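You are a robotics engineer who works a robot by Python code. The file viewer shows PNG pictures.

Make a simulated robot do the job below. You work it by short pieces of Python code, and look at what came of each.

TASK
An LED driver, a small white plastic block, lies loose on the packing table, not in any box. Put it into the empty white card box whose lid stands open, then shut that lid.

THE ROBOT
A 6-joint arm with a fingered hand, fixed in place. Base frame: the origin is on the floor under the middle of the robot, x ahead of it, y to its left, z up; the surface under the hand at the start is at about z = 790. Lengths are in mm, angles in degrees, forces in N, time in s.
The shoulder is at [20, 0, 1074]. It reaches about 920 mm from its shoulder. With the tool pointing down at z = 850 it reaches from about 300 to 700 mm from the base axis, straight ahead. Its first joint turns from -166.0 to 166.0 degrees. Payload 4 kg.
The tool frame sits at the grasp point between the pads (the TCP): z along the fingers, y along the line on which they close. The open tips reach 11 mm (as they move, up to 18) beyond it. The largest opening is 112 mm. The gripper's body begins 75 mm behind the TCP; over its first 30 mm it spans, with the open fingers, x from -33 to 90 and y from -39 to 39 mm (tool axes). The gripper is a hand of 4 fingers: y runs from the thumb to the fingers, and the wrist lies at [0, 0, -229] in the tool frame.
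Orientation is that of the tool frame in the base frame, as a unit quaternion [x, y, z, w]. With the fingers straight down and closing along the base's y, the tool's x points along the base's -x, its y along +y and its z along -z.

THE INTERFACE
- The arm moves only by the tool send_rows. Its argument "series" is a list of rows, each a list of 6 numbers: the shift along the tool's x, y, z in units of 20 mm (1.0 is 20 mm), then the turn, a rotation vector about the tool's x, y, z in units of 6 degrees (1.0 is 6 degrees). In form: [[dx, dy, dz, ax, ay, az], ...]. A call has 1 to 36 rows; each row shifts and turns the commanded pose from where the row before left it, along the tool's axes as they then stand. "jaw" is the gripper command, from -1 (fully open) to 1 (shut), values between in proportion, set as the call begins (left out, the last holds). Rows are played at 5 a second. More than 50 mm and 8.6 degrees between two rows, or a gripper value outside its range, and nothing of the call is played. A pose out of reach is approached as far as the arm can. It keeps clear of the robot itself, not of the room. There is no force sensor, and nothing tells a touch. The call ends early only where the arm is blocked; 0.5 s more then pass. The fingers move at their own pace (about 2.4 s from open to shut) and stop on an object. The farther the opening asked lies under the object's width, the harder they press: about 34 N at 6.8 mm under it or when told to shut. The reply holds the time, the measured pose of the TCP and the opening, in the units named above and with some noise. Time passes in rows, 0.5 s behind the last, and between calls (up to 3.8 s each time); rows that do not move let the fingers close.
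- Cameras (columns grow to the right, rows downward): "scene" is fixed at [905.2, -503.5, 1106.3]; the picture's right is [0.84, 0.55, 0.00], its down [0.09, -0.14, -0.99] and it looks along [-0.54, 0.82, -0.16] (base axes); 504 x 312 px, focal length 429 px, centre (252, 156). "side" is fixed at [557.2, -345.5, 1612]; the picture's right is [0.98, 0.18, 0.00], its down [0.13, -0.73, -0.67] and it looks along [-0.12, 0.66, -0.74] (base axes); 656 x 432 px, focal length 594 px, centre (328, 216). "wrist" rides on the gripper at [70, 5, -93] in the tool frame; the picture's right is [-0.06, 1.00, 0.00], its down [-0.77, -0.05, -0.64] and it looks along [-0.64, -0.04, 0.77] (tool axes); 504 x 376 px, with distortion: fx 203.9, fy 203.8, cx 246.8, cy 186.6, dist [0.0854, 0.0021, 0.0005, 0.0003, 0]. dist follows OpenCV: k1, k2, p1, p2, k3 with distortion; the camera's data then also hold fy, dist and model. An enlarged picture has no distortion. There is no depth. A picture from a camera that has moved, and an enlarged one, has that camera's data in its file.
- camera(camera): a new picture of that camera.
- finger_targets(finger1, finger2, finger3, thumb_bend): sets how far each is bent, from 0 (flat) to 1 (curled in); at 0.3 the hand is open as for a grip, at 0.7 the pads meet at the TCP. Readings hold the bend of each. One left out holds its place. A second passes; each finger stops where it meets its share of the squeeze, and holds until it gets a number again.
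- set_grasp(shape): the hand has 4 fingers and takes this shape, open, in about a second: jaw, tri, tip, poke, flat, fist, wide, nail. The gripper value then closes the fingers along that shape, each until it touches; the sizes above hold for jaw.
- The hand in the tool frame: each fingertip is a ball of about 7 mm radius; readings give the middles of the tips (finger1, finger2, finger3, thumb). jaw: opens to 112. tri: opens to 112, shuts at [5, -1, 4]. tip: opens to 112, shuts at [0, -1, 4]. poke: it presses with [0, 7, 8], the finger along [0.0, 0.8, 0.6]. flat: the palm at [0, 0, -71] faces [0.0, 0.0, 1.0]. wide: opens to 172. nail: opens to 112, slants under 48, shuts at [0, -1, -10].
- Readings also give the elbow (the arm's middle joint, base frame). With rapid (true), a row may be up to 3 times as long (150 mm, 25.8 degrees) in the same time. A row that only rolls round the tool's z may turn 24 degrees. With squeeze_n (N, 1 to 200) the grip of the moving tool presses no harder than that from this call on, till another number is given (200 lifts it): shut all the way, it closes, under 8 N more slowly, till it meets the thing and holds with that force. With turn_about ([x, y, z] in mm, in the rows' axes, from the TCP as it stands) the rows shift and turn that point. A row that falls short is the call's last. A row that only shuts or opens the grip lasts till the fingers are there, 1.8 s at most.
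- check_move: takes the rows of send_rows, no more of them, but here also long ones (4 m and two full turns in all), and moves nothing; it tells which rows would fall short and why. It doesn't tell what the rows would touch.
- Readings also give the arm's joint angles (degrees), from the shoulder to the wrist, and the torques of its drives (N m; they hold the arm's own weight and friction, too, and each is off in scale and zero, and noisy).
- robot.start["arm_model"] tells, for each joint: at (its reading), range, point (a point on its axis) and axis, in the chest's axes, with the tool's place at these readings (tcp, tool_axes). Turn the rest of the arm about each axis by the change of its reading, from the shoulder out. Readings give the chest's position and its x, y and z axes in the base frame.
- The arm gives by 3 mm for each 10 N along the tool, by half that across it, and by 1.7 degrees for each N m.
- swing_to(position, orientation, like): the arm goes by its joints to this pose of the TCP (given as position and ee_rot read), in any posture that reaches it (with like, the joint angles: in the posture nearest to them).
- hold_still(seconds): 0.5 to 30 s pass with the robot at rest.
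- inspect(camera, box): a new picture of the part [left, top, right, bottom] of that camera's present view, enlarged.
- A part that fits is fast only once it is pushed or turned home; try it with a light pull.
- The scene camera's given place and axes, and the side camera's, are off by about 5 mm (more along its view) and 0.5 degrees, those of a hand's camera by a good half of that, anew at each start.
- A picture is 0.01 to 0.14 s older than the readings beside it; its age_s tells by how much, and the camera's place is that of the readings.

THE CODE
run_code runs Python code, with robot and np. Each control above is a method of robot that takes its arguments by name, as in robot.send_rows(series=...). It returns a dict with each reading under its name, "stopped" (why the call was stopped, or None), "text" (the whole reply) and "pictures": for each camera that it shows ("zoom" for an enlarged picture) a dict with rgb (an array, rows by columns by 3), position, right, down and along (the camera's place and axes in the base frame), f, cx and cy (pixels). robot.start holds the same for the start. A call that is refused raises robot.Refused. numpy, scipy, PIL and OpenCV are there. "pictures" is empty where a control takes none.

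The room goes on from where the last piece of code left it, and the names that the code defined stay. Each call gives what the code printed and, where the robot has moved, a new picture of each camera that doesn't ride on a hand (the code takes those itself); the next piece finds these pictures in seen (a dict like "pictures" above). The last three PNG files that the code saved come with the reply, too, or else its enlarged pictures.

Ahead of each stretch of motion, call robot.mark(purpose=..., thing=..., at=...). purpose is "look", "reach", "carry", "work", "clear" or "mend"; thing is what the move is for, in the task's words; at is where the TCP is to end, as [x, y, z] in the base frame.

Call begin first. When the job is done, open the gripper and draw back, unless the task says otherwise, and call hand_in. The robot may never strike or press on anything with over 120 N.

Request:
begin()

```text
The code runs in /workdir/runs/start0.
clock: 0.0
position: [380.4, 310.8, 1141.6]
ee_rot: [-0.001, 1.0, 0.0, -0.001]
finger_gap: 111.8
shape: jaw
bend: [0.3, 0.3, 0.3, 0.3]
fingertips: [[18.5, 62.3, 5.1], [0.0, 61.8, 5.2], [-19.2, 62.0, 5.3], [-0.1, -64.2, 2.6]]
joint angles: [-40.8, 21.5, 0.0, 85.5, 0.0, 72.9, -49.3]
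joint torques: [-0.65, -15.33, -1.11, -6.21, -0.22, 0.06, 0.03]
elbow: [155.7, 113.7, 1421.9]
chest position: [0.1, 1.4, 1074.5]
chest axes: [[1.0, 0.0004, 0.0], [-0.0004, 1.0, 0.0], [0.0, 0.0, 1.0]]
at 0 s; pictures: scene, side
```

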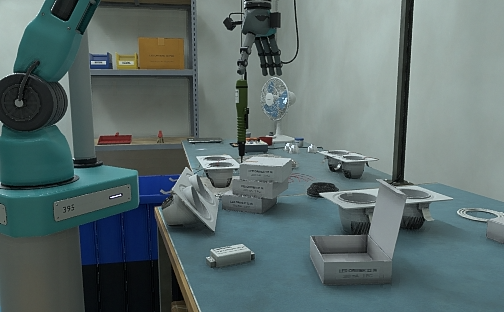

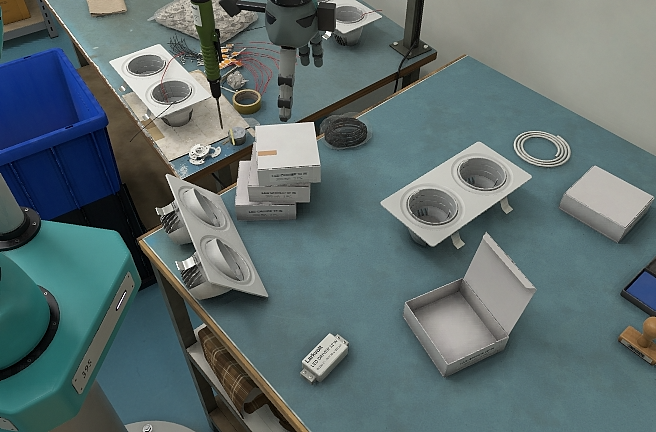

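```python
import numpy as np
from PIL import Image
print(robot.start.keys())
print(robot.start['arm_model'])
for k,p in robot.start['pictures'].items():
    print(k,{a:b for a,b in p.items() if a!='rgb'})
Z={}
for name,cam,box in [('side_drv','side',[280,315,370,395]),('side_box','side',[390,220,550,390]),('scene_box','scene',[295,170,425,295])]:
    r=robot.inspect(camera=cam,box=box)
    p=r['pictures']['zoom']
    Z[name]=p
    print(name,p['rgb'].shape,{a:b for a,b in p.items() if a!='rgb'})
    Image.fromarray(p['rgb']).save(name+'.png')
```

```text
dict_keys(['stopped', 'text', 'clock', 'position', 'ee_rot', 'finger_gap', 'shape', 'bend', 'fingertips', 'joint angles', 'joint torques', 'elbow', 'chest position', 'chest axes', 'pictures', 'arm_model'])
{'at': [-40.75, 21.54, 0.0, 85.52, 0.01, 72.93, -49.29], 'range': [[-164.0, 164.0], [-84.0, 118.0], [0.0, 0.0], [2.0, 147.0], [-84.0, 84.0], [-115.0, 115.0], [-172.0, 172.0]], 'point': [[20.0, 0.0, -164.7], [20.0, 0.0, 0.0], [52.4, 27.9, 108.4], [154.3, 115.7, 347.7], [324.7, 262.6, 317.6], [381.0, 311.0, 294.8], [381.0, 311.0, 224.8]], 'axis': [[0.0, 0.0, -1.0], [-0.6528, 0.7576, 0.0], [0.0, 0.0, 0.0], [-0.6528, 0.7576, 0.0], [-0.2223, -0.1915, -0.956], [-0.6527, 0.7576, 0.0], [0.0001, 0.0, -1.0]], 'slides': [False, False, False, False, False, False, False], 'tcp': [381.0, 311.0, 66.1], 'tool_axes': [[-1.0, -0.0005, -0.0001], [-0.0005, 1.0, 0.0], [0.0001, 0.0, -1.0]]}
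scene {'position': array([ 905.2, -503.5, 1106.3]), 'right': array([0.8358, 0.549 , 0.    ]), 'down': array([ 0.0888, -0.1352, -0.9868]), 'along': array([-0.5417,  0.8248, -0.1618]), 'f': 428.6, 'cx': 252.0, 'cy': 156.0, 'age_s': 0.106}
wrist {'position': array([ 310. ,  315.1, 1234. ]), 'right': array([ 6.29e-02,  9.98e-01, -8.00e-04]), 'down': array([ 0.7646, -0.0477,  0.6428]), 'along': array([ 0.6414, -0.041 , -0.766 ]), 'f': 203.9, 'cx': 246.8, 'cy': 186.6, 'fy': 203.8, 'dist': array([0.0854, 0.0021, 0.0005, 0.0003, 0.    ]), 'model': 'radial', 'age_s': 0.12}
side {'position': array([ 557.2, -345.5, 1612. ]), 'right': array([0.9834, 0.1816, 0.    ]), 'down': array([ 0.1342, -0.7267, -0.6737]), 'along': array([-0.1223,  0.6625, -0.739 ]), 'f': 593.5, 'cx': 328.0, 'cy': 216.0, 'age_s': 0.107}
side_drv (432, 656, 3) {'position': array([ 557.2, -345.5, 1612. ]), 'right': array([0.9834, 0.1816, 0.    ]), 'down': array([ 0.1342, -0.7267, -0.6737]), 'along': array([-0.1223,  0.6625, -0.739 ]), 'f': 3204.7, 'cx': 344.2, 'cy': -534.6, 'age_s': 0.107}
side_box (432, 656, 3) {'position': array([ 557.2, -345.5, 1612. ]), 'right': array([0.9834, 0.1816, 0.    ]), 'down': array([ 0.1342, -0.7267, -0.6737]), 'along': array([-0.1223,  0.6625, -0.739 ]), 'f': 1508.1, 'cx': -32.8, 'cy': -10.2, 'age_s': 0.107}
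scene_box (312, 504, 3) {'position': array([ 905.2, -503.5, 1106.3]), 'right': array([0.8358, 0.549 , 0.    ]), 'down': array([ 0.0888, -0.1352, -0.9868]), 'along': array([-0.5417,  0.8248, -0.1618]), 'f': 1069.8, 'cx': -17.6, 'cy': -34.9, 'age_s': 0.106}
at 0 s; pictures: side_drv.png, side_box.png, scene_box.png
```

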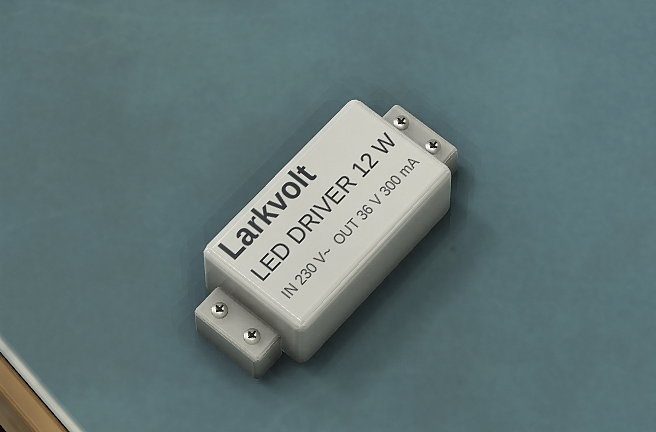

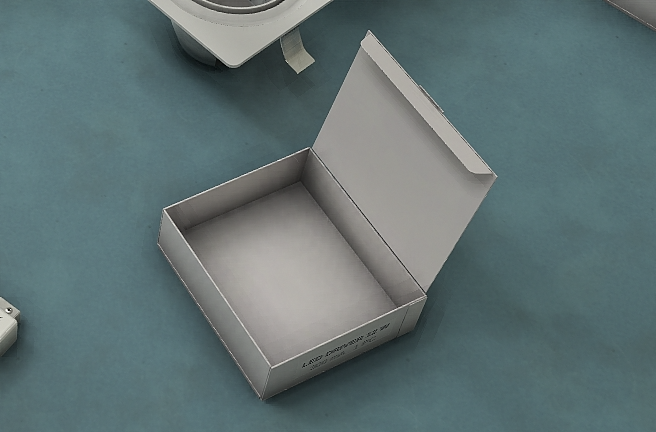

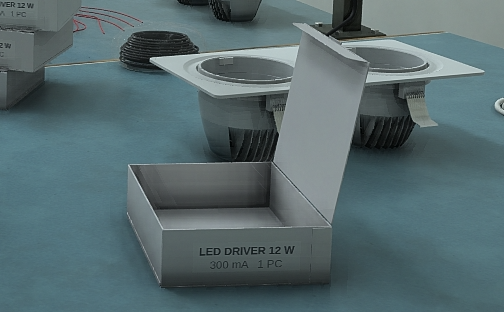

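```python
for name,cam,box in [('scene_drv','scene',[195,232,267,278]),('scene_lid','scene',[355,170,425,220]),('side_lid','side',[465,225,545,305])]:
    r=robot.inspect(camera=cam,box=box)
    p=r['pictures']['zoom']
    Z[name]=p
    print(name,p['rgb'].shape,{a:b for a,b in p.items() if a in('f','cx','cy')})
    Image.fromarray(p['rgb']).resize((p['rgb'].shape[1]*2,p['rgb'].shape[0]*2),Image.LANCZOS).save(name+'.png')
```

```text
scene_drv (312, 504, 3) {'f': 2907.1, 'cx': 394.4, 'cy': -515.5}
scene_lid (312, 504, 3) {'f': 2674.5, 'cx': -609.1, 'cy': -87.4}
side_lid (432, 656, 3) {'f': 3204.7, 'cx': -627.8, 'cy': -48.6}
at 0 s; pictures: scene_drv.png, scene_lid.png, side_lid.png
```

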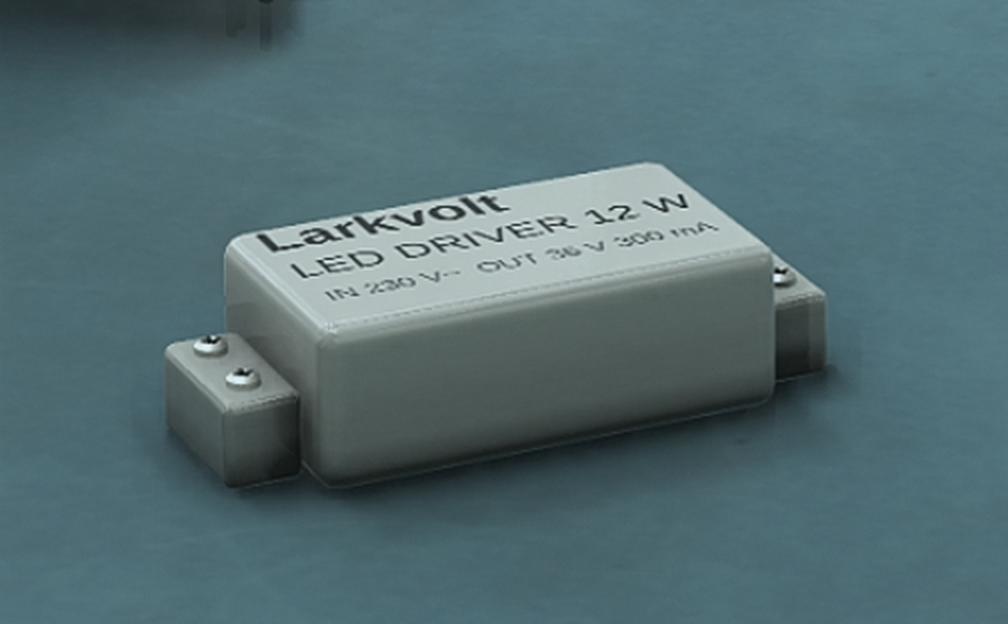

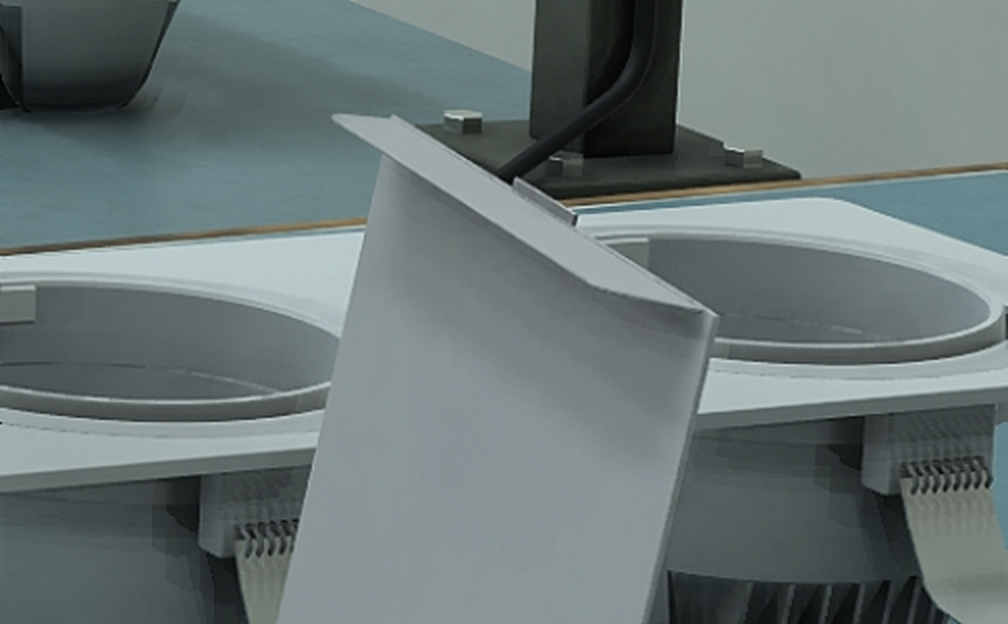

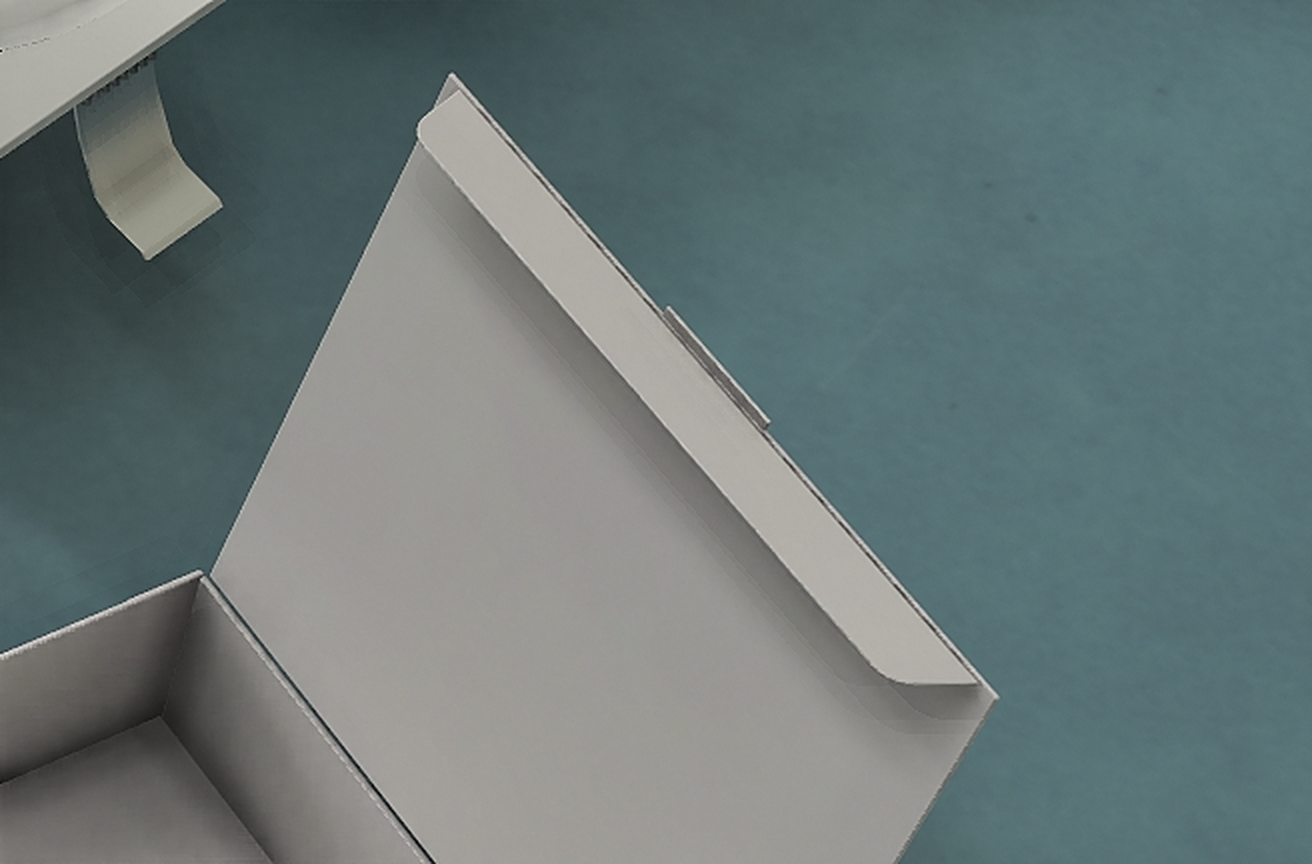

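```python
np.set_printoptions(precision=1,suppress=True,linewidth=150)
def ray(p,u,v):
    d=np.array(p['along'])+np.array(p['right'])*(u-p['cx'])/p['f']+np.array(p['down'])*(v-p['cy'])/p.get('fy',p['f'])
    return np.array(p['position'],float),d/np.linalg.norm(d)
def tri(*rs):
    A=np.zeros((3,3));b=np.zeros(3)
    for o,d in rs:
        M=np.eye(3)-np.outer(d,d);A+=M;b+=M@o
    x=np.linalg.solve(A,b)
    return x,[round(float(np.linalg.norm(np.cross(x-o,d))),1) for o,d in rs]
def onz(r,z):
    o,d=r;return o+d*(z-o[2])/d[2]
def proj(p,X):
    d=np.array(X)-p['position']
    w=d@p['along']
    return np.array([p['cx']+p['f']*(d@p['right'])/w,p['cy']+p['f']*(d@p['down'])/w])
sb,cb=Z['side_box'],Z['scene_box']
pts={'front_far_top':((164,209),(128,165)),'front_near_top':((272,368),(163,230)),'hinge_near':((426,294),(331,226)),'hinge_far':((310,148),(273,162)),
'front_near_bot':((263,400),(162,287)),'front_far_bot':((158,243),(127,212)),'hinge_near_bot':((415,329),(330,283)),'lid_near':((497,177),(368,63)),'lid_far':((369,31),(303,23))}
B={}
for k,(a,b) in pts.items():
    B[k],e=tri(ray(sb,*a),ray(cb,*b));print(k,B[k],e)
sd,cd=Z['side_drv'],Z['scene_drv']
D={}
for k,(a,b) in {'s1':((219,310),(210/2,343/2)),'s2':((252,335),(242/2,376/2)),'s4':((432,146),(780/2,274/2)),'tA':((204,251),(226/2,240/2)),'tB':((299,331),(324/2,333/2)),'tC':((452,172),(774/2,252/2)),'tD':((355,98),(655/2,160/2)),'bB':((301,364),(328/2,489/2))}.items():
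    D[k],e=tri(ray(sd,*a),ray(cd,*b));print(k,D[k],e)
sl,cl=Z['side_lid'],Z['scene_lid']
for k,(a,b) in {'lidnear':((998,697),(718,317)),'lidfar':((452,73),(394,115)),'tabn':((769,422),(577,216)),'tabf':((668,306),(517,178)),'flapn':((885,678),(595,287)),'flapf':((418,135),(333,117)),'flaproot':((978,684),(702,309))}.items():
    B[k],e=tri(ray(sl,a[0]/2,a[1]/2),ray(cl,b[0]/2,b[1]/2));print(k,B[k],e)
```

```text
front_far_top [579.2 194.3 831.3] [2.3, 2.3]
front_near_top [650.1  97.2 831.6] [2.2, 2.2]
hinge_near [737.2 162.6 831.4] [2.2, 2.2]
hinge_far [667.1 258.4 831.5] [1.5, 1.5]
front_near_bot [650.5  97.2 793.2] [2.2, 2.2]
front_far_bot [579.3 193.5 794.6] [2.0, 2.0]
hinge_near_bot [738.9 161.2 793.6] [2.2, 2.2]
lid_near [751.4 173.8 938.5] [2.2, 2.2]
lid_far [682.6 267.1 938.7] [2.3, 2.3]
s1 [445.6  61.2 805.4] [1.9, 1.9]
s2 [455.9  55.4 805.3] [2.2, 2.2]
s4 [494.8 122.4 805.1] [1.8, 1.8]
tA [439.   73.2 814.2] [2.1, 2.1]
tB [469.5  54.6 814.4] [1.7, 1.7]
tC [502.2 109.9 814.1] [2.0, 2.0]
tD [471.1 127.7 814.8] [2.3, 2.3]
bB [469.4  55.6 793. ] [2.0, 2.0]
lidnear [752.  174.6 938. ] [2.0, 2.0]
lidfar [683.  268.7 938.2] [1.9, 1.9]
tabn [724.2 213.2 939.6] [1.9, 1.9]
tabf [711.4 230.6 939.8] [1.9, 1.9]
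flapn [737.3 173.2 940.2] [2.1, 2.1]
flapf [678.2 255.  939.8] [1.9, 1.9]
flaproot [749.6 176.  938.4] [1.9, 1.9]
at 0 s; pictures: none, as the robot has not moved
```

```python
for name,cam,box in [('scene_hand','scene',[215,0,315,90]),('side_hand','side',[240,0,360,130])]:
    r=robot.inspect(camera=cam,box=box)
    p=r['pictures']['zoom']
    Z[name]=p
    Image.fromarray(p['rgb']).resize((p['rgb'].shape[1]*2,p['rgb'].shape[0]*2),Image.LANCZOS).save(name+'.png')
    print(name,[ (proj(p,np.array([380.4,310.8,1141.6])+np.array([-t[0],t[1],-t[2]]))*2) for t in robot.start['fingertips']])
r=robot.camera(camera='wrist');p=r['pictures']['wrist'];Z['w0']=p
Image.fromarray(p['rgb']).resize((1008,752),Image.LANCZOS).save('w0.png')
S=robot.start['pictures']
for n,a,b in [('stack top corner',(320,166),(292,160)),('lamp low',(268,297),(214,232)),('lamp2 corner',(432,246),(338,206))]:
    print(n,tri(ray(S['side'],*a),ray(S['scene'],*b)))
```

```text
scene_hand [array([493.5, 504.7]), array([539.4, 504. ]), array([589.1, 503.4]), array([325.3, 484.8])]
side_hand [array([556.8, 379. ]), array([640.1, 389.4]), array([727.7, 398.4]), array([499.8, 736.4])]
stack top corner (array([418.7, 390.7, 925.9]), [12.6, 12.6])
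lamp low (array([356.9, 186.6, 798.4]), [1.8, 1.8])
lamp2 corner (array([605. , 274. , 876.4]), [7.7, 7.7])
at 0 s; pictures: scene_hand.png, side_hand.png, w0.png
```

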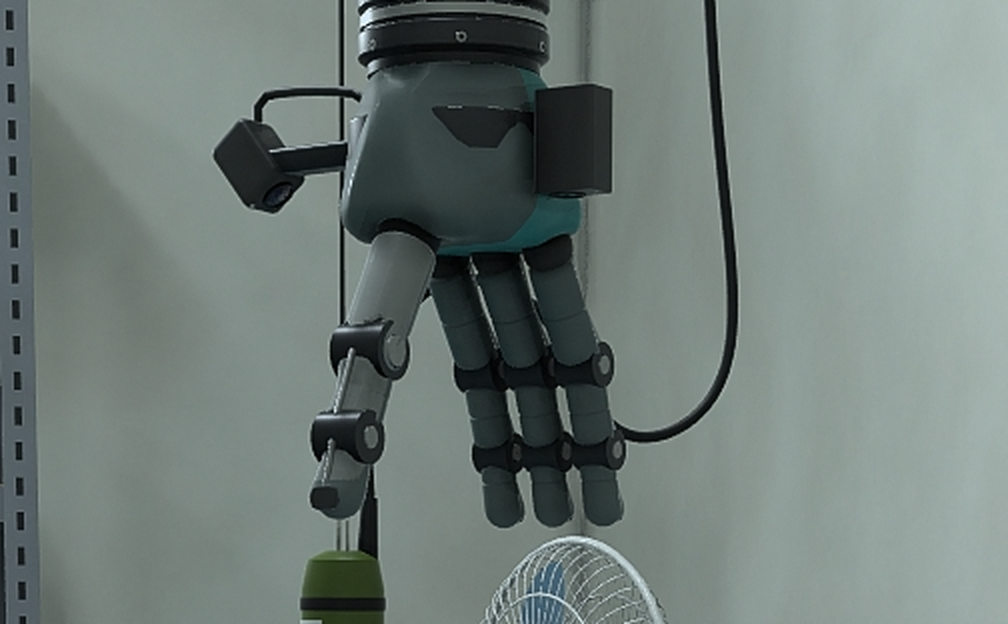

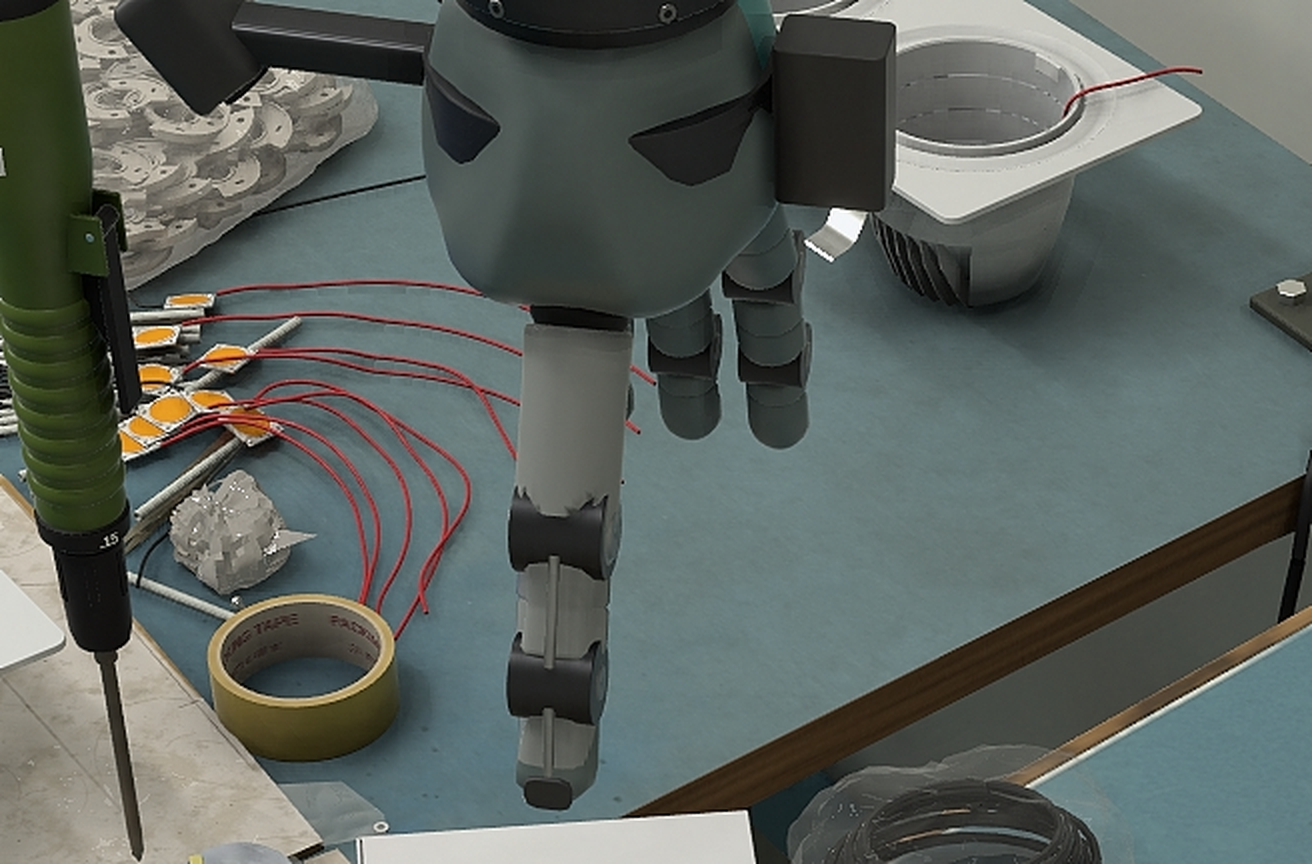

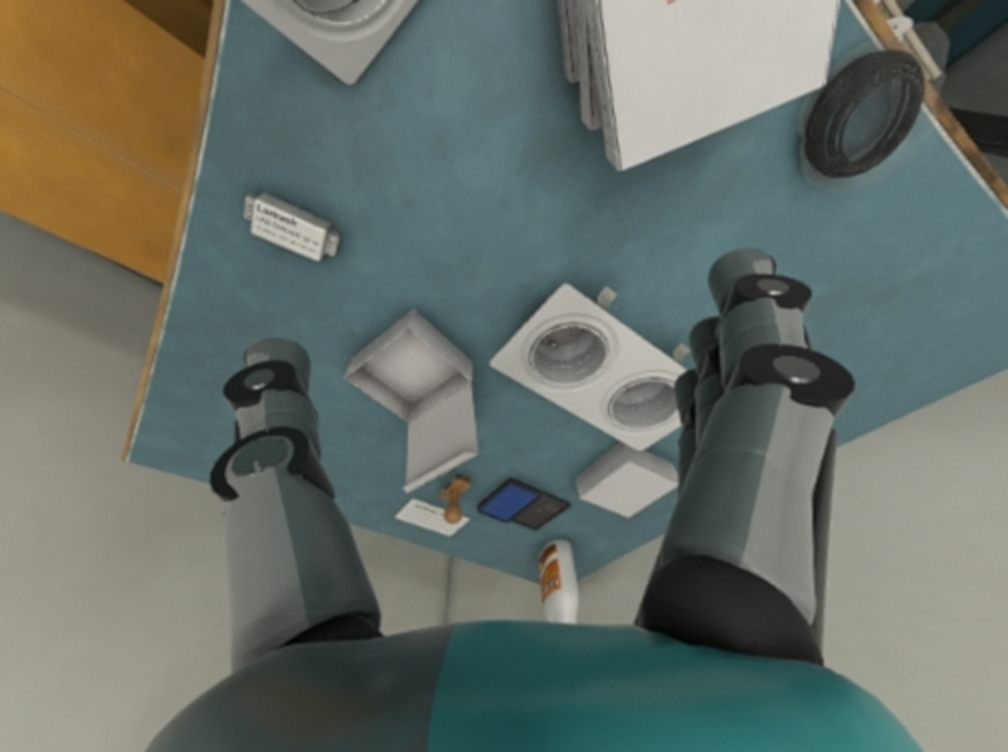

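```python
from scipy.spatial.transform import Rotation as Ro
from scipy.optimize import least_squares
import cv2
def big(name,cam,box,s=2):
    p=robot.inspect(camera=cam,box=box)['pictures']['zoom'];Z[name]=p
    Image.fromarray(p['rgb']).resize((p['rgb'].shape[1]*s,p['rgb'].shape[0]*s),Image.LANCZOS).save(name+'.png')
    return p
big('w0_drv','wrist',[110,85,180,140]);big('w0_box','wrist',[160,145,260,255])
for n in ('w0_drv','w0_box'): print({a:b for a,b in Z[n].items() if a!='rgb'})
big('side_box2','side',[395,270,525,385])
```

```text
{'position': array([ 310. ,  315.1, 1234. ]), 'right': array([ 0.1,  1. , -0. ]), 'down': array([ 0.8, -0. ,  0.6]), 'along': array([ 0.6, -0. , -0.8]), 'f': 1422.6, 'cx': 937.6, 'cy': 689.6, 'age_s': 0.12}
{'position': array([ 310. ,  315.1, 1234. ]), 'right': array([ 0.1,  1. , -0. ]), 'down': array([ 0.8, -0. ,  0.6]), 'along': array([ 0.6, -0. , -0.8]), 'f': 702.9, 'cx': 376.5, 'cy': 142.9, 'age_s': 0.12}
at 0 s; pictures: w0_drv.png, w0_box.png, side_box2.png
```

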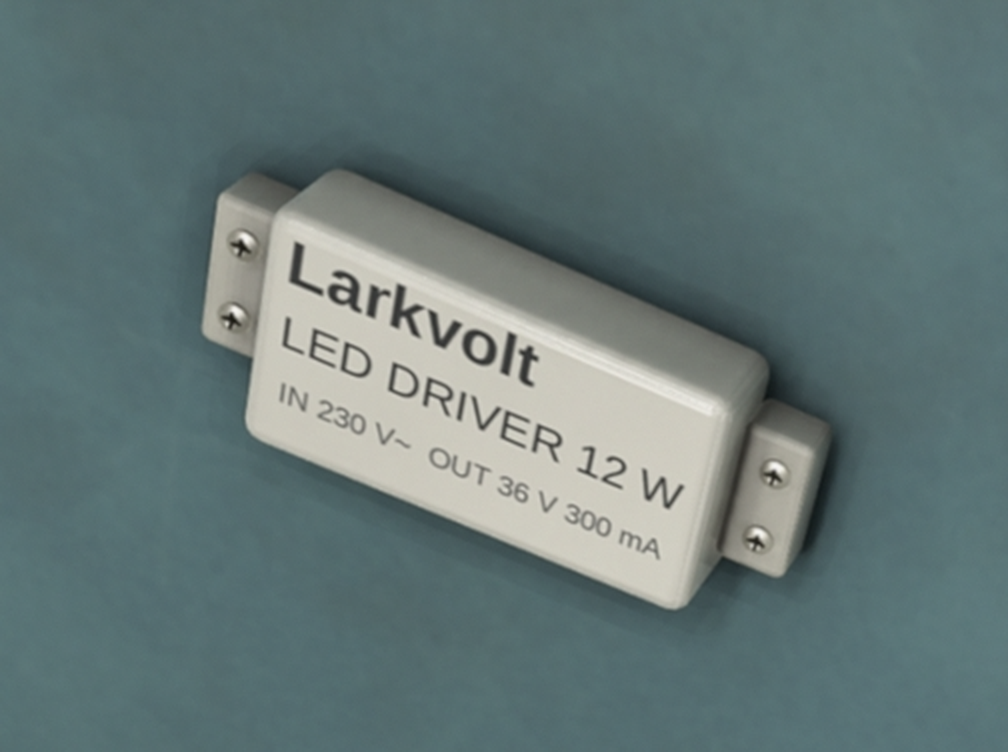

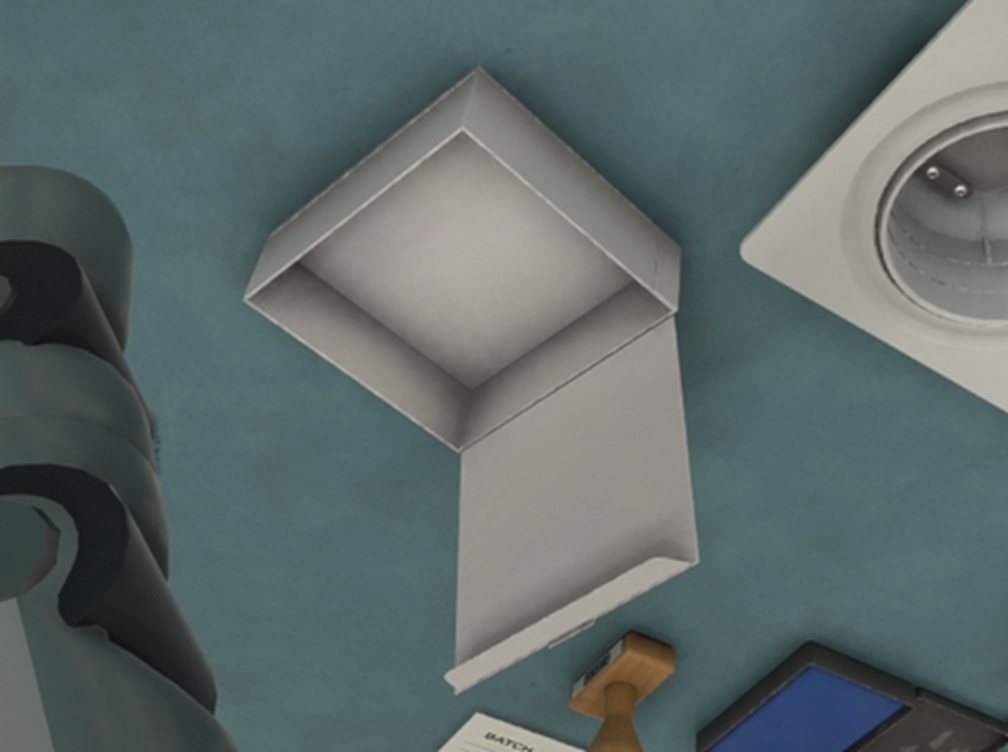

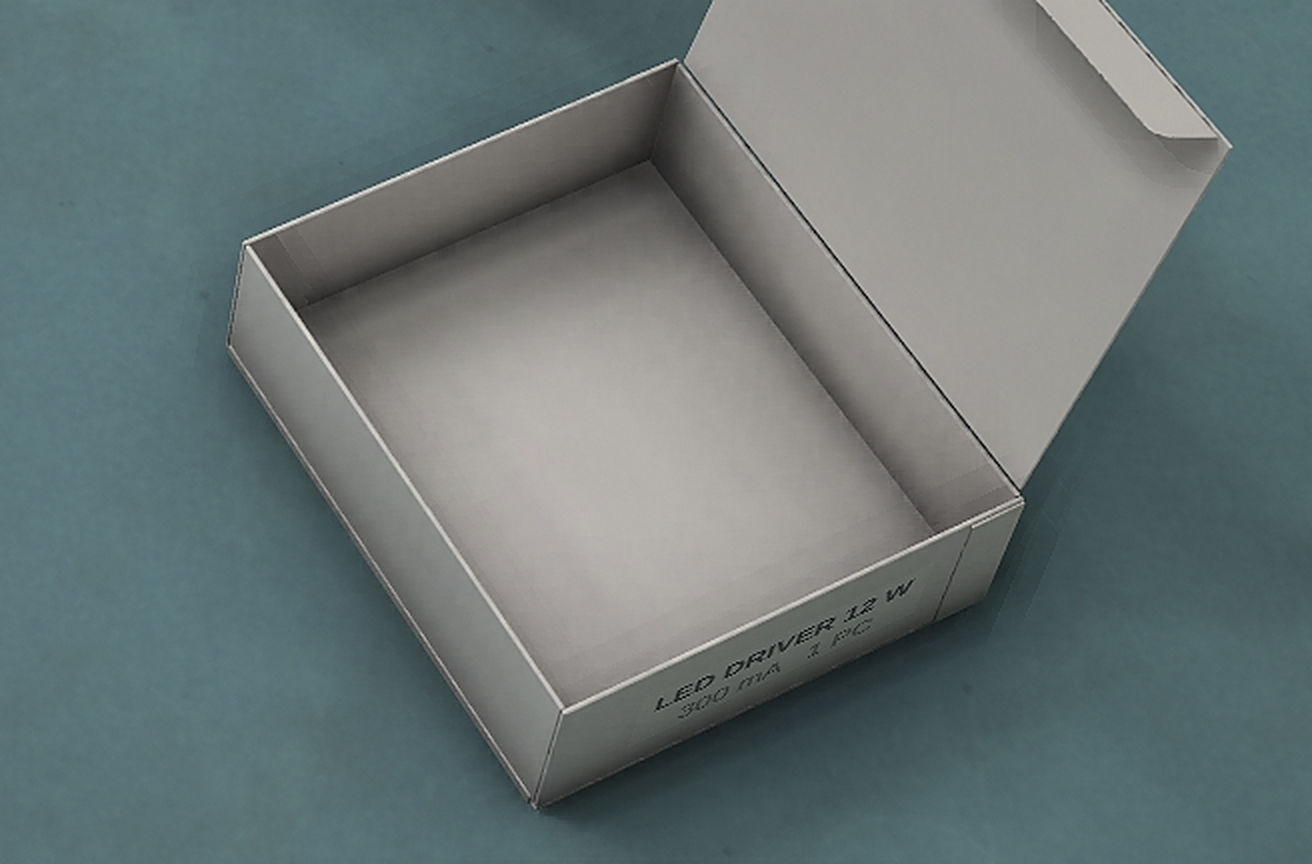

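```python
OBS=[] # (picture key, camera, point name, u, v, sigma px)
def add(pk,cam,d,s=2,sig=1.5):
    for k,(u,v) in d.items(): OBS.append((pk,cam,k,u/s,v/s,sig))
add('side_box2','side',{'fft':(244,243),'fnt':(563,712),'hn':(1022,497),'hf':(677,59),'fnb':(536,808),'ffb':(228,347)},sig=1.2)
add('scene_box','scene',{'fft':(128,165),'fnt':(163,230),'hn':(331,226),'hf':(273,162),'fnb':(162,287),'ffb':(127,212)},s=1,sig=1)
add('w0_box','wrist',{'fft':(463,129),'fnt':(244,300),'hn':(459,452),'hf':(677,313),'ffb':(478,66),'ln':(456,695),'lf':(698,562)},sig=1)
add('side_lid','side',{'ln':(998,697),'lf':(452,73)});add('scene_lid','scene',{'ln':(718,317),'lf':(394,115)})
add('side_drv','side',{'s1':(219,310),'s2':(252,335),'s3':(401,122),'s4':(432,146)},s=1)
add('scene_drv','scene',{'s1':(210,341),'s2':(242,374),'s4':(780,272)})
add('w0_drv','wrist',{'s1':(241,246),'s2':(231,319),'s3':(773,475),'s4':(756,541)})
add('side_hand','side',{'f2':(690,410),'f3':(778,418),'th':(557,765)},sig=4)
add('scene_hand','scene',{'f1':(503,508),'f2':(552,507),'f3':(603,505),'th':(341,498)},sig=2)
R0=Ro.from_quat(robot.start['ee_rot']).as_matrix();P0=np.array(robot.start['position'])
KN={k:P0+R0@np.array(t) for k,t in zip(['f1','f2','f3','th'],[[19,62.3,5],[0,62,5],[-19,62,5],[0,-64,2.8]])}
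def corr(p,x):
    Rc=np.array([p['right'],p['down'],p['along']]).T
    R2=Rc@Ro.from_rotvec(np.radians(x[3:])).as_matrix()
    q=dict(p);q['position']=np.array(p['position'])+Rc@x[:3];q['right'],q['down'],q['along']=R2.T
    return q
CI={'side':0,'scene':1,'wrist':2}
def bundle(extra=None):
    names=sorted({o[2] for o in OBS if o[2] not in KN})
    X0=[tri(*[ray(Z[o[0]],o[3],o[4]) for o in OBS if o[2]==n])[0] for n in names]
    def res(x):
        C=x[:18].reshape(3,6);P=dict(zip(names,x[18:].reshape(-1,3)));P.update(KN)
        r=[]
        for pk,cam,k,u,v,s in OBS: r+=list((proj(corr(Z[pk],C[CI[cam]]),P[k])-[u,v])/s)
        sg=np.array([[3,3,6,.35,.35,.35]]*2+[[1.8,1.8,3,.2,.2,.2]])
        r+=list((C/sg).ravel())
        r+=[(P['fft'][2]-P[k][2])/.4 for k in('fnt','hn','hf')]+[(P['s1'][2]-P[k][2])/.4 for k in('s2','s3','s4')]+[(P['ffb'][2]-P['fnb'][2])/.5]
        return np.array(r)
    s=least_squares(res,np.r_[np.zeros(18),np.ravel(X0)])
    return s.x[:18].reshape(3,6),dict(zip(names,s.x[18:].reshape(-1,3))),s
C,P,s=bundle()
np.set_printoptions(precision=2)
print(C,2*s.cost,len(s.fun)-len(s.x))
for k in P: print(k,P[k])
def cz(pk,cam): return corr(Z[pk],C[CI[cam]])
for n,a,b in [('blk top a',(783,18),(535,90)),('blk top b',(893,25),(590,85)),('blk bot a',(776,203),(536,193)),('blk bot b',(885,210),(590,196)),('th j1',(622,533),(396,354)),('th j2',(607,680),(372,438)),('f3 j1',(806,272),(604,367)),('f3 j2',(812,357),(617,451))]:
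    X,e=tri(ray(cz('side_hand','side'),a[0]/2,a[1]/2),ray(cz('scene_hand','scene'),b[0]/2,b[1]/2));print(n,R0.T@(X-P0),e)
```

```text
[[-4.13 -1.06 -4.41  0.18 -0.42  0.01]
 [-0.45 -1.74  1.48  0.02 -0.25  0.09]
 [-0.07 -0.59 -1.03  0.05  0.03 -0.03]] 19.292033224131064 53
ffb [569.65 198.39 791.52]
fft [570.01 198.83 830.05]
fnb [641.88 101.07 791.39]
fnt [641.68 101.25 830.06]
hf [658.17 264.17 830.01]
hn [729.73 166.19 830.06]
lf [674.96 274.04 937.34]
ln [744.98 179.02 937.16]
s1 [435.41  64.51 804.  ]
s2 [445.82  58.53 804.05]
s3 [474.62 132.28 803.97]
s4 [484.95 126.25 803.93]
blk top a [ -33.16   -1.59 -120.15] [2.5, 2.5]
blk top b [ -52.91   -1.24 -120.17] [3.0, 3.0]
blk bot a [-34.57  -7.15 -87.87] [0.1, 0.1]
blk bot b [-53.72  -4.98 -86.44] [1.4, 1.4]
th j1 [-11.06 -47.42 -38.72] [1.2, 1.2]
th j2 [ -9.9  -59.24 -13.3 ] [0.9, 0.9]
f3 j1 [-28.45  47.72 -39.84] [0.9, 0.9]
f3 j2 [-27.54  58.22 -13.46] [0.7, 0.7]
at 0 s; pictures: none, as the robot has not moved
```

```python
Z['S_side']=S['side'];Z['S_scene']=S['scene']
print('lamp corner',tri(ray(cz('side_box','side'),232,68),ray(cz('w0_box','wrist'),740/2,250/2)))
print('lamp corner2',tri(ray(cz('S_side','side'),380,203),ray(cz('scene_box','scene'),150,60)))
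print('screwdriver tip',tri(ray(cz('S_side','side'),222,129),ray(cz('S_scene','scene'),241,165)))
print('stack',tri(ray(cz('S_side','side'),320,166),ray(cz('S_scene','scene'),283,168)))
print('tilted lamp top',tri(ray(cz('S_side','side'),166,174),ray(cz('S_scene','scene'),186,167)))
for k,(a,b) in {'tA':((204,251),(226/2,240/2)),'tB':((299,331),(324/2,333/2)),'tC':((452,172),(774/2,252/2)),'tD':((355,98),(655/2,160/2)),'bB':((301,364),(328/2,489/2)),'tabend':((254,361),(224/2,412/2)),'tabend2':((458,150),(826/2,291/2))}.items():
    print(k,tri(ray(cz('side_drv','side'),*a),ray(cz('scene_drv','scene'),*b)))
def Rt(yaw,tilt=0):
    # tool y along yaw; tilt>0 leans the fingers toward +y of the tool
    a=np.radians(yaw);y=np.array([np.cos(a),np.sin(a),0]);z=np.array([0,0,-1.]);x=np.cross(y,z)
    return np.array([x,y,z]).T@Ro.from_rotvec([-np.radians(tilt),0,0]).as_matrix()
def rows_from(p,R,poses):
    rows=[]
    for q,Q in poses:
        rows.append([float(v) for v in np.r_[R.T@(q-p)/20,np.degrees(Ro.from_matrix(R.T@Q).as_rotvec())/6]]);p,R=np.array(q,float),Q
    return rows
DC=np.mean([P[k] for k in('s1','s2','s3','s4')],0);BC=np.mean([P[k] for k in('fft','fnt','hn','hf')],0)
YB=36.4;U=np.array([np.cos(np.radians(YB)),np.sin(np.radians(YB)),0]);V=np.array([-U[1],U[0],0]);UP=np.array([0,0,1.])
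def at(c,z): return np.array([c[0],c[1],z],float)
poses=[(at(DC,880),Rt(-30)),(at(DC,810),Rt(-30)),(at(DC,880),Rt(-30)),(at(BC,880),Rt(YB)),(at(BC,811),Rt(YB)),(at(BC,965),Rt(YB,5)),(at(BC+55*U,965),Rt(YB,15)),(at(BC+55*U,930),Rt(YB,15)),(at(BC-75*U,848),Rt(YB,0))]
print(DC,BC)
print(robot.check_move(series=rows_from(P0,R0,poses))['text'])
```

```text
lamp corner (array([601.92, 292.12, 864.44]), [0.2, 0.2])
lamp corner2 (array([505.06, 376.08, 863.55]), [0.2, 0.2])
screwdriver tip (array([179.63, 517.1 , 873.89]), [7.9, 7.9])
stack (array([393.27, 404.53, 907.58]), [0.8, 0.8])
tilted lamp top (array([123.89, 350.78, 891.35]), [0.4, 0.4])
tA (array([428.78,  76.58, 812.77]), [0.2, 0.2])
tB (array([459.68,  57.91, 812.93]), [0.2, 0.2])
tC (array([492.47, 113.88, 812.49]), [0.0, 0.0])
tD (array([460.93, 131.81, 813.22]), [0.4, 0.4])
bB (array([459.46,  58.96, 791.27]), [0.1, 0.1])
tabend (array([447.73,  52.41, 801.44]), [0.1, 0.1])
tabend2 (array([492.22, 126.99, 802.49]), [0.1, 0.1])
[460.2   95.39 803.99] [649.9  182.61 830.04]
every row is in reach
fingertips at the last pose, as now bent (base frame): [[629.0, 190.0, 842.0], [640.0, 175.0, 842.0], [652.0, 159.0, 842.0], [539.0, 100.0, 844.0]]
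at 0 s; pictures: scene, side
```

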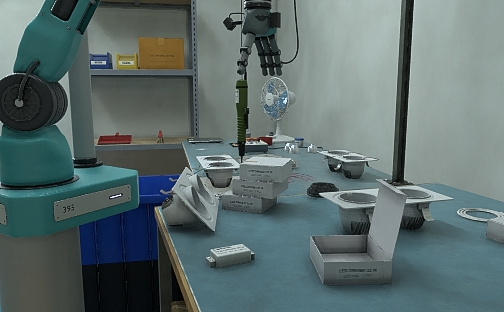

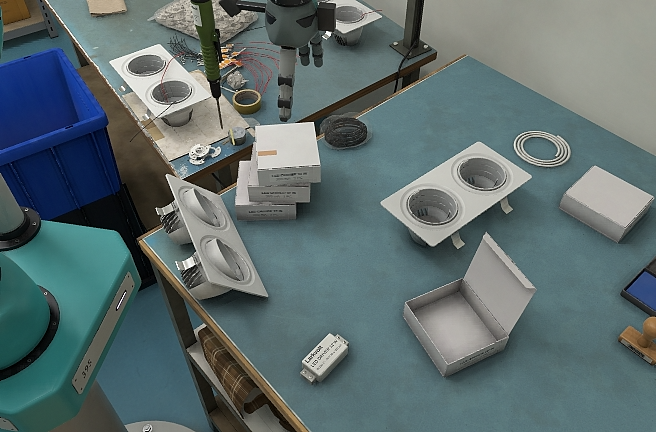

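```python
from scipy.spatial.transform import Slerp
CMD=[P0.copy(),Rt(90)]
def play(poses,**kw):
    global last
    rows=rows_from(CMD[0],CMD[1],poses)
    a=np.array(rows);assert np.linalg.norm(a[:,:3],axis=1).max()*20<50 and np.linalg.norm(a[:,3:],axis=1).max()*6<8.6,(np.linalg.norm(a[:,:3],axis=1)*20,np.linalg.norm(a[:,3:],axis=1)*6)
    last=robot.send_rows(series=rows,**kw)
    CMD[0],CMD[1]=np.array(poses[-1][0],float),poses[-1][1]
    print(last['text']);print('cmd',CMD[0],'rot err',np.degrees(Ro.from_matrix(CMD[1].T@Ro.from_quat(last['ee_rot']).as_matrix()).as_rotvec()))
    return last
def ease(n,a=0.25):
    t=np.linspace(0,1,1001);v=np.minimum(1,np.minimum(t,1-t)/a);s=np.cumsum(v);s=(s-s[0])/(s[-1]-s[0])
    return np.interp(np.arange(1,n+1)/n,t,s)
def bez(pts,s):
    pts=[np.array(p,float) for p in pts]
    while len(pts)>1: pts=[a*(1-s)+b*s for a,b in zip(pts,pts[1:])]
    return pts[0]
def jaw(g): return 1-2*g/112
def wshot(name):
    p=robot.camera(camera='wrist')['pictures']['wrist'];Z[name]=p
    Image.fromarray(p['rgb']).resize((1008,752),Image.LANCZOS).save(name+'.png');return p
robot.mark(purpose='reach',thing='LED driver',at=[float(DC[0]),float(DC[1]),810.])
ss=ease(18,0.18)
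poses=[(bez([P0,at(DC,1020),at(DC,858)],s),Rt(90-120*s)) for s in ss]
play(poses,jaw=jaw(62))
wshot('w1');big('w1_drv','wrist',[150,40,350,200]);big('scene1','scene',[170,160,300,285])
```

```text
clock: 4.1
position: [459.5, 94.8, 856.9]
ee_rot: [0.866, 0.5, 0.001, 0.0]
finger_gap: 62.1
shape: jaw
bend: [0.48, 0.48, 0.48, 0.48]
fingertips: [[18.7, 36.1, 4.1], [-0.5, 36.4, 3.6], [-18.8, 36.8, 3.2], [0.3, -39.3, 2.9]]
joint angles: [-12.1, 41.4, 0.0, 112.6, 0.0, 25.9, 42.1]
joint torques: [-0.73, -18.57, -1.12, -3.41, -0.15, -0.08, 0.02]
elbow: [298.6, 60.4, 1341.2]
joints allow a turn about the tool's z of: [130.0, -210.0]
chest position: [0.1, 1.4, 1074.5]
chest axes: [[1.0, 0.0, 0.0], [0.0, 1.0, 0.0], [0.0, 0.0, 1.0]]
cmd [460.2   95.39 858.  ] rot err [-0.06  0.1  -0.  ]
at 4 s; pictures: scene, side, w1.png, w1_drv.png, scene1.png
```

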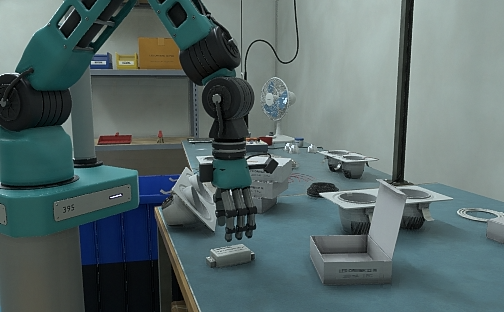

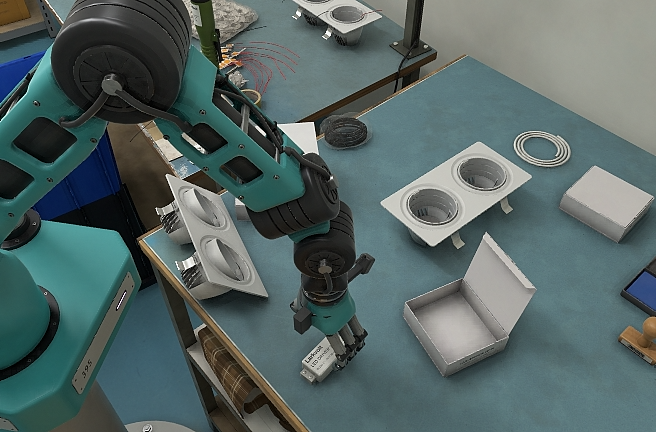

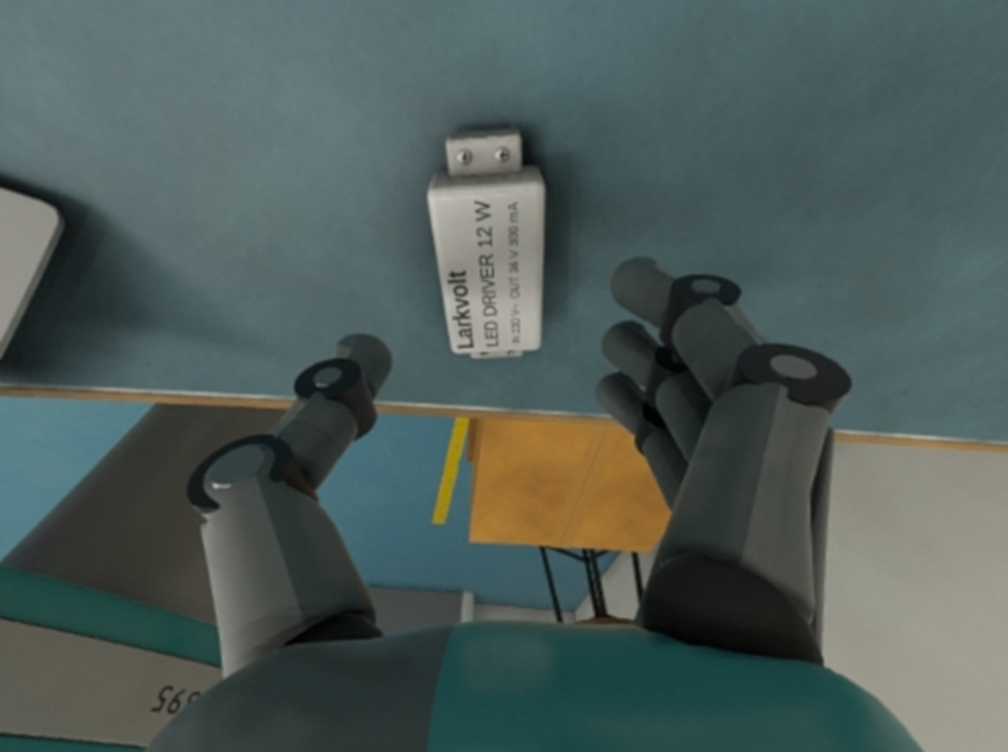

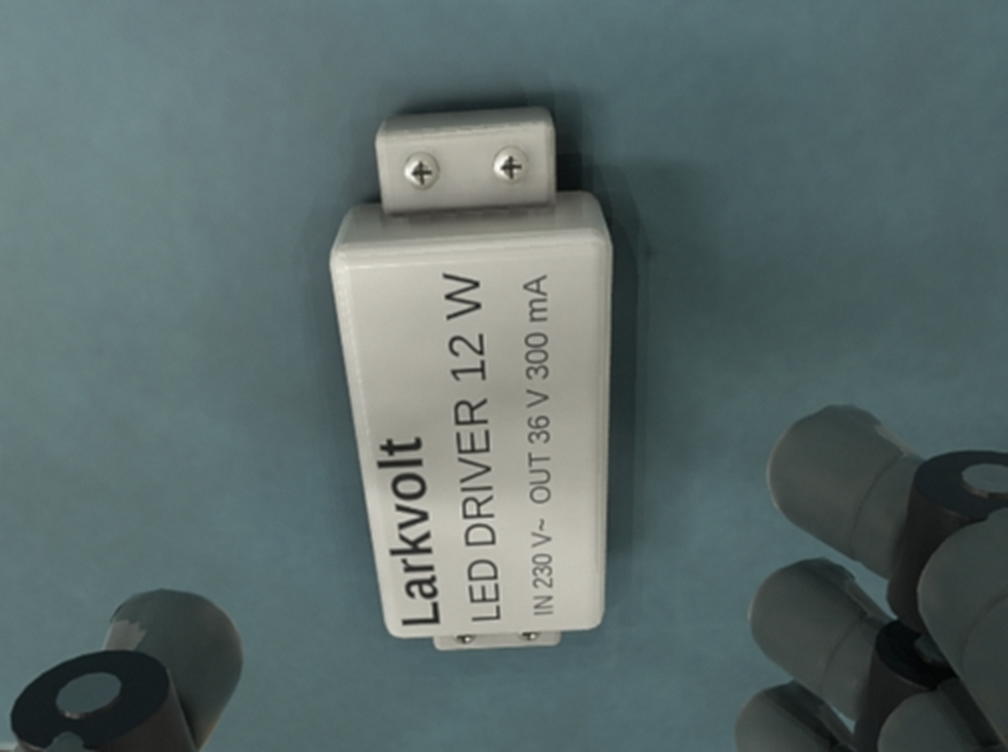

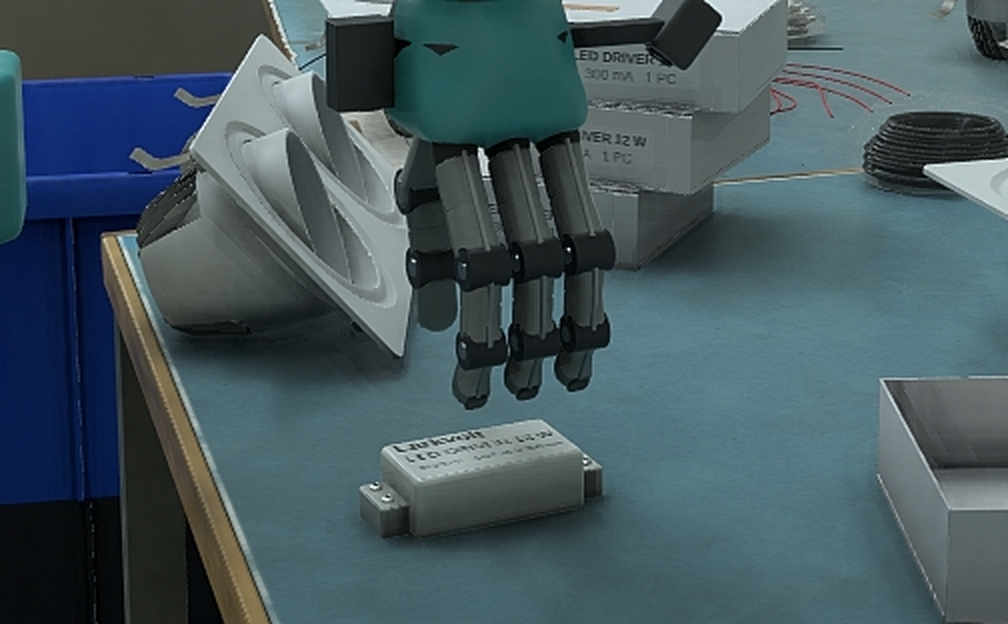

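```python
def toolpt(pk,u,v,x,rd):
    p=cz(pk,'wrist')
    if 'dist' in p and p['dist'] is not None:
        K=np.array([[p['f'],0,p['cx']],[0,p['fy'],p['cy']],[0,0,1.]])
        n=cv2.undistortPoints(np.array([[[u,v]]],float),K,np.array(p['dist'],float))[0,0]
        d=p['along']+n[0]*p['right']+n[1]*p['down'];o=p['position']
    else: o,d=ray(p,u,v)
    R=Ro.from_quat(rd['ee_rot']).as_matrix();o=R.T@(o-np.array(rd['position']));d=R.T@d
    return o+d*(x-o[0])/d[0]
rd1=last
for n,u,v,x in [('th j2',327,377,10),('th j2 out',295,385,10),('th j1',238,467,11),('th j1 out',188,490,11),('f j2',706,286,27.5),('f j2 out',741,291,27.5),('f j1',792,366,28.5),('f j1 out',851,383,28.5)]:
    print(n,toolpt('w1',u/2,v/2,x,rd1))
for n,u,v,x in [('th j2',259,377,10),('th j1',260,456,11),('f j2',772,286,27.5),('f j1',797,369,28.5)]:
    print('open',n,toolpt('w0',u/2,v/2,x,robot.start))
add('w1_drv','wrist',{'s3':(421,173),'s4':(511,167),'s1':(465,640),'s2':(530,636)})
C,P,s=bundle();print(C,2*s.cost)
for k in P: print(k,P[k])
DC=np.mean([P[k] for k in('s1','s2','s3','s4')],0);BC=np.mean([P[k] for k in('fft','fnt','hn','hf')],0);print(DC,BC)
```

```text
th j2 [ 10.   -37.62 -19.49]
th j2 out [ 10.   -44.2  -21.86]
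th j1 [ 11.   -45.01 -45.53]
th j1 out [ 11.   -51.22 -49.88]
f j2 [ 27.5   45.95 -17.62]
f j2 out [ 27.5   51.26 -20.49]
f j1 [ 28.5   47.42 -44.67]
f j1 out [ 28.5   52.53 -48.81]
open th j2 [ 10.   -56.06 -16.27]
open th j1 [ 11.   -44.17 -41.51]
open f j2 [ 27.5   56.65 -17.36]
open f j1 [ 28.5   46.97 -43.63]
[[-4.1  -1.18 -4.22  0.16 -0.44  0.08]
 [-0.91 -1.96  1.96  0.02 -0.24  0.18]
 [-0.43 -1.14 -1.13  0.04  0.01 -0.06]] 19.998276667249964
ffb [569.05 197.93 791.69]
fft [569.45 198.42 830.12]
fnb [641.19 100.63 791.55]
fnt [641.04 100.85 830.15]
hf [657.59 263.64 830.05]
hn [729.08 165.67 830.11]
lf [674.51 273.59 937.2 ]
ln [744.45 178.56 937.04]
s1 [434.81  64.24 804.39]
s2 [445.21  58.27 804.44]
s3 [474.04 131.9  804.34]
s4 [484.41 125.85 804.28]
[459.62  95.06 804.36] [649.29 182.14 830.11]
at 4 s; pictures: none, as the robot has not moved
```

```python
Rg=Rt(-30);G=at(DC,809.8)+1.0*Rg[:,1]+np.array([0.3,0.3,0])
p=CMD[0].copy()
play([(p+(G-p)*s,Rg) for s in ease(5,0.35)])
play([(G,Rg)],jaw=1,squeeze_n=15)
rd2=last
wshot('w2');big('scene2','scene',[180,195,280,280])
```

```text
clock: 5.5
position: [462.6, 93.9, 808.6]
ee_rot: [0.866, 0.5, 0.002, 0.0]
finger_gap: 62.1
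shape: jaw
bend: [0.48, 0.48, 0.48, 0.48]
fingertips: [[18.7, 36.1, 4.1], [-0.5, 36.4, 3.6], [-18.8, 36.8, 3.2], [0.3, -39.3, 2.9]]
joint angles: [-12.0, 47.8, 0.0, 111.9, 0.0, 20.2, 41.9]
joint torques: [-0.84, -18.95, -1.19, -3.22, -0.19, -0.07, 0.06]
elbow: [326.4, 62.5, 1311.2]
joints allow a turn about the tool's z of: [130.0, -210.0]
chest position: [0.1, 1.4, 1074.5]
chest axes: [[1.0, 0.0, 0.0], [0.0, 1.0, 0.0], [0.0, 0.0, 1.0]]
cmd [460.78  94.86 809.8 ] rot err [-0.11  0.2  -0.  ]
clock: 7.2
position: [462.6, 94.0, 808.6]
ee_rot: [0.866, 0.5, 0.002, 0.0]
finger_gap: 33.1
shape: jaw
bend: [0.59, 0.59, 0.59, 0.58]
fingertips: [[19.4, 22.4, 4.1], [0.7, 22.0, 3.8], [-18.8, 22.4, 3.5], [0.8, -25.7, 3.0]]
joint angles: [-12.0, 47.8, 0.0, 112.0, 0.0, 20.2, 41.9]
joint torques: [-0.82, -18.88, -1.2, -3.1, -0.18, -0.06, 0.03]
elbow: [326.4, 62.5, 1311.2]
joints allow a turn about the tool's z of: [130.0, -210.0]
chest position: [0.1, 1.4, 1074.5]
chest axes: [[1.0, 0.0, 0.0], [0.0, 1.0, 0.0], [0.0, 0.0, 1.0]]
cmd [460.78  94.86 809.8 ] rot err [-0.11  0.2  -0.  ]
at 7 s; pictures: scene, side, w2.png, scene2.png
```

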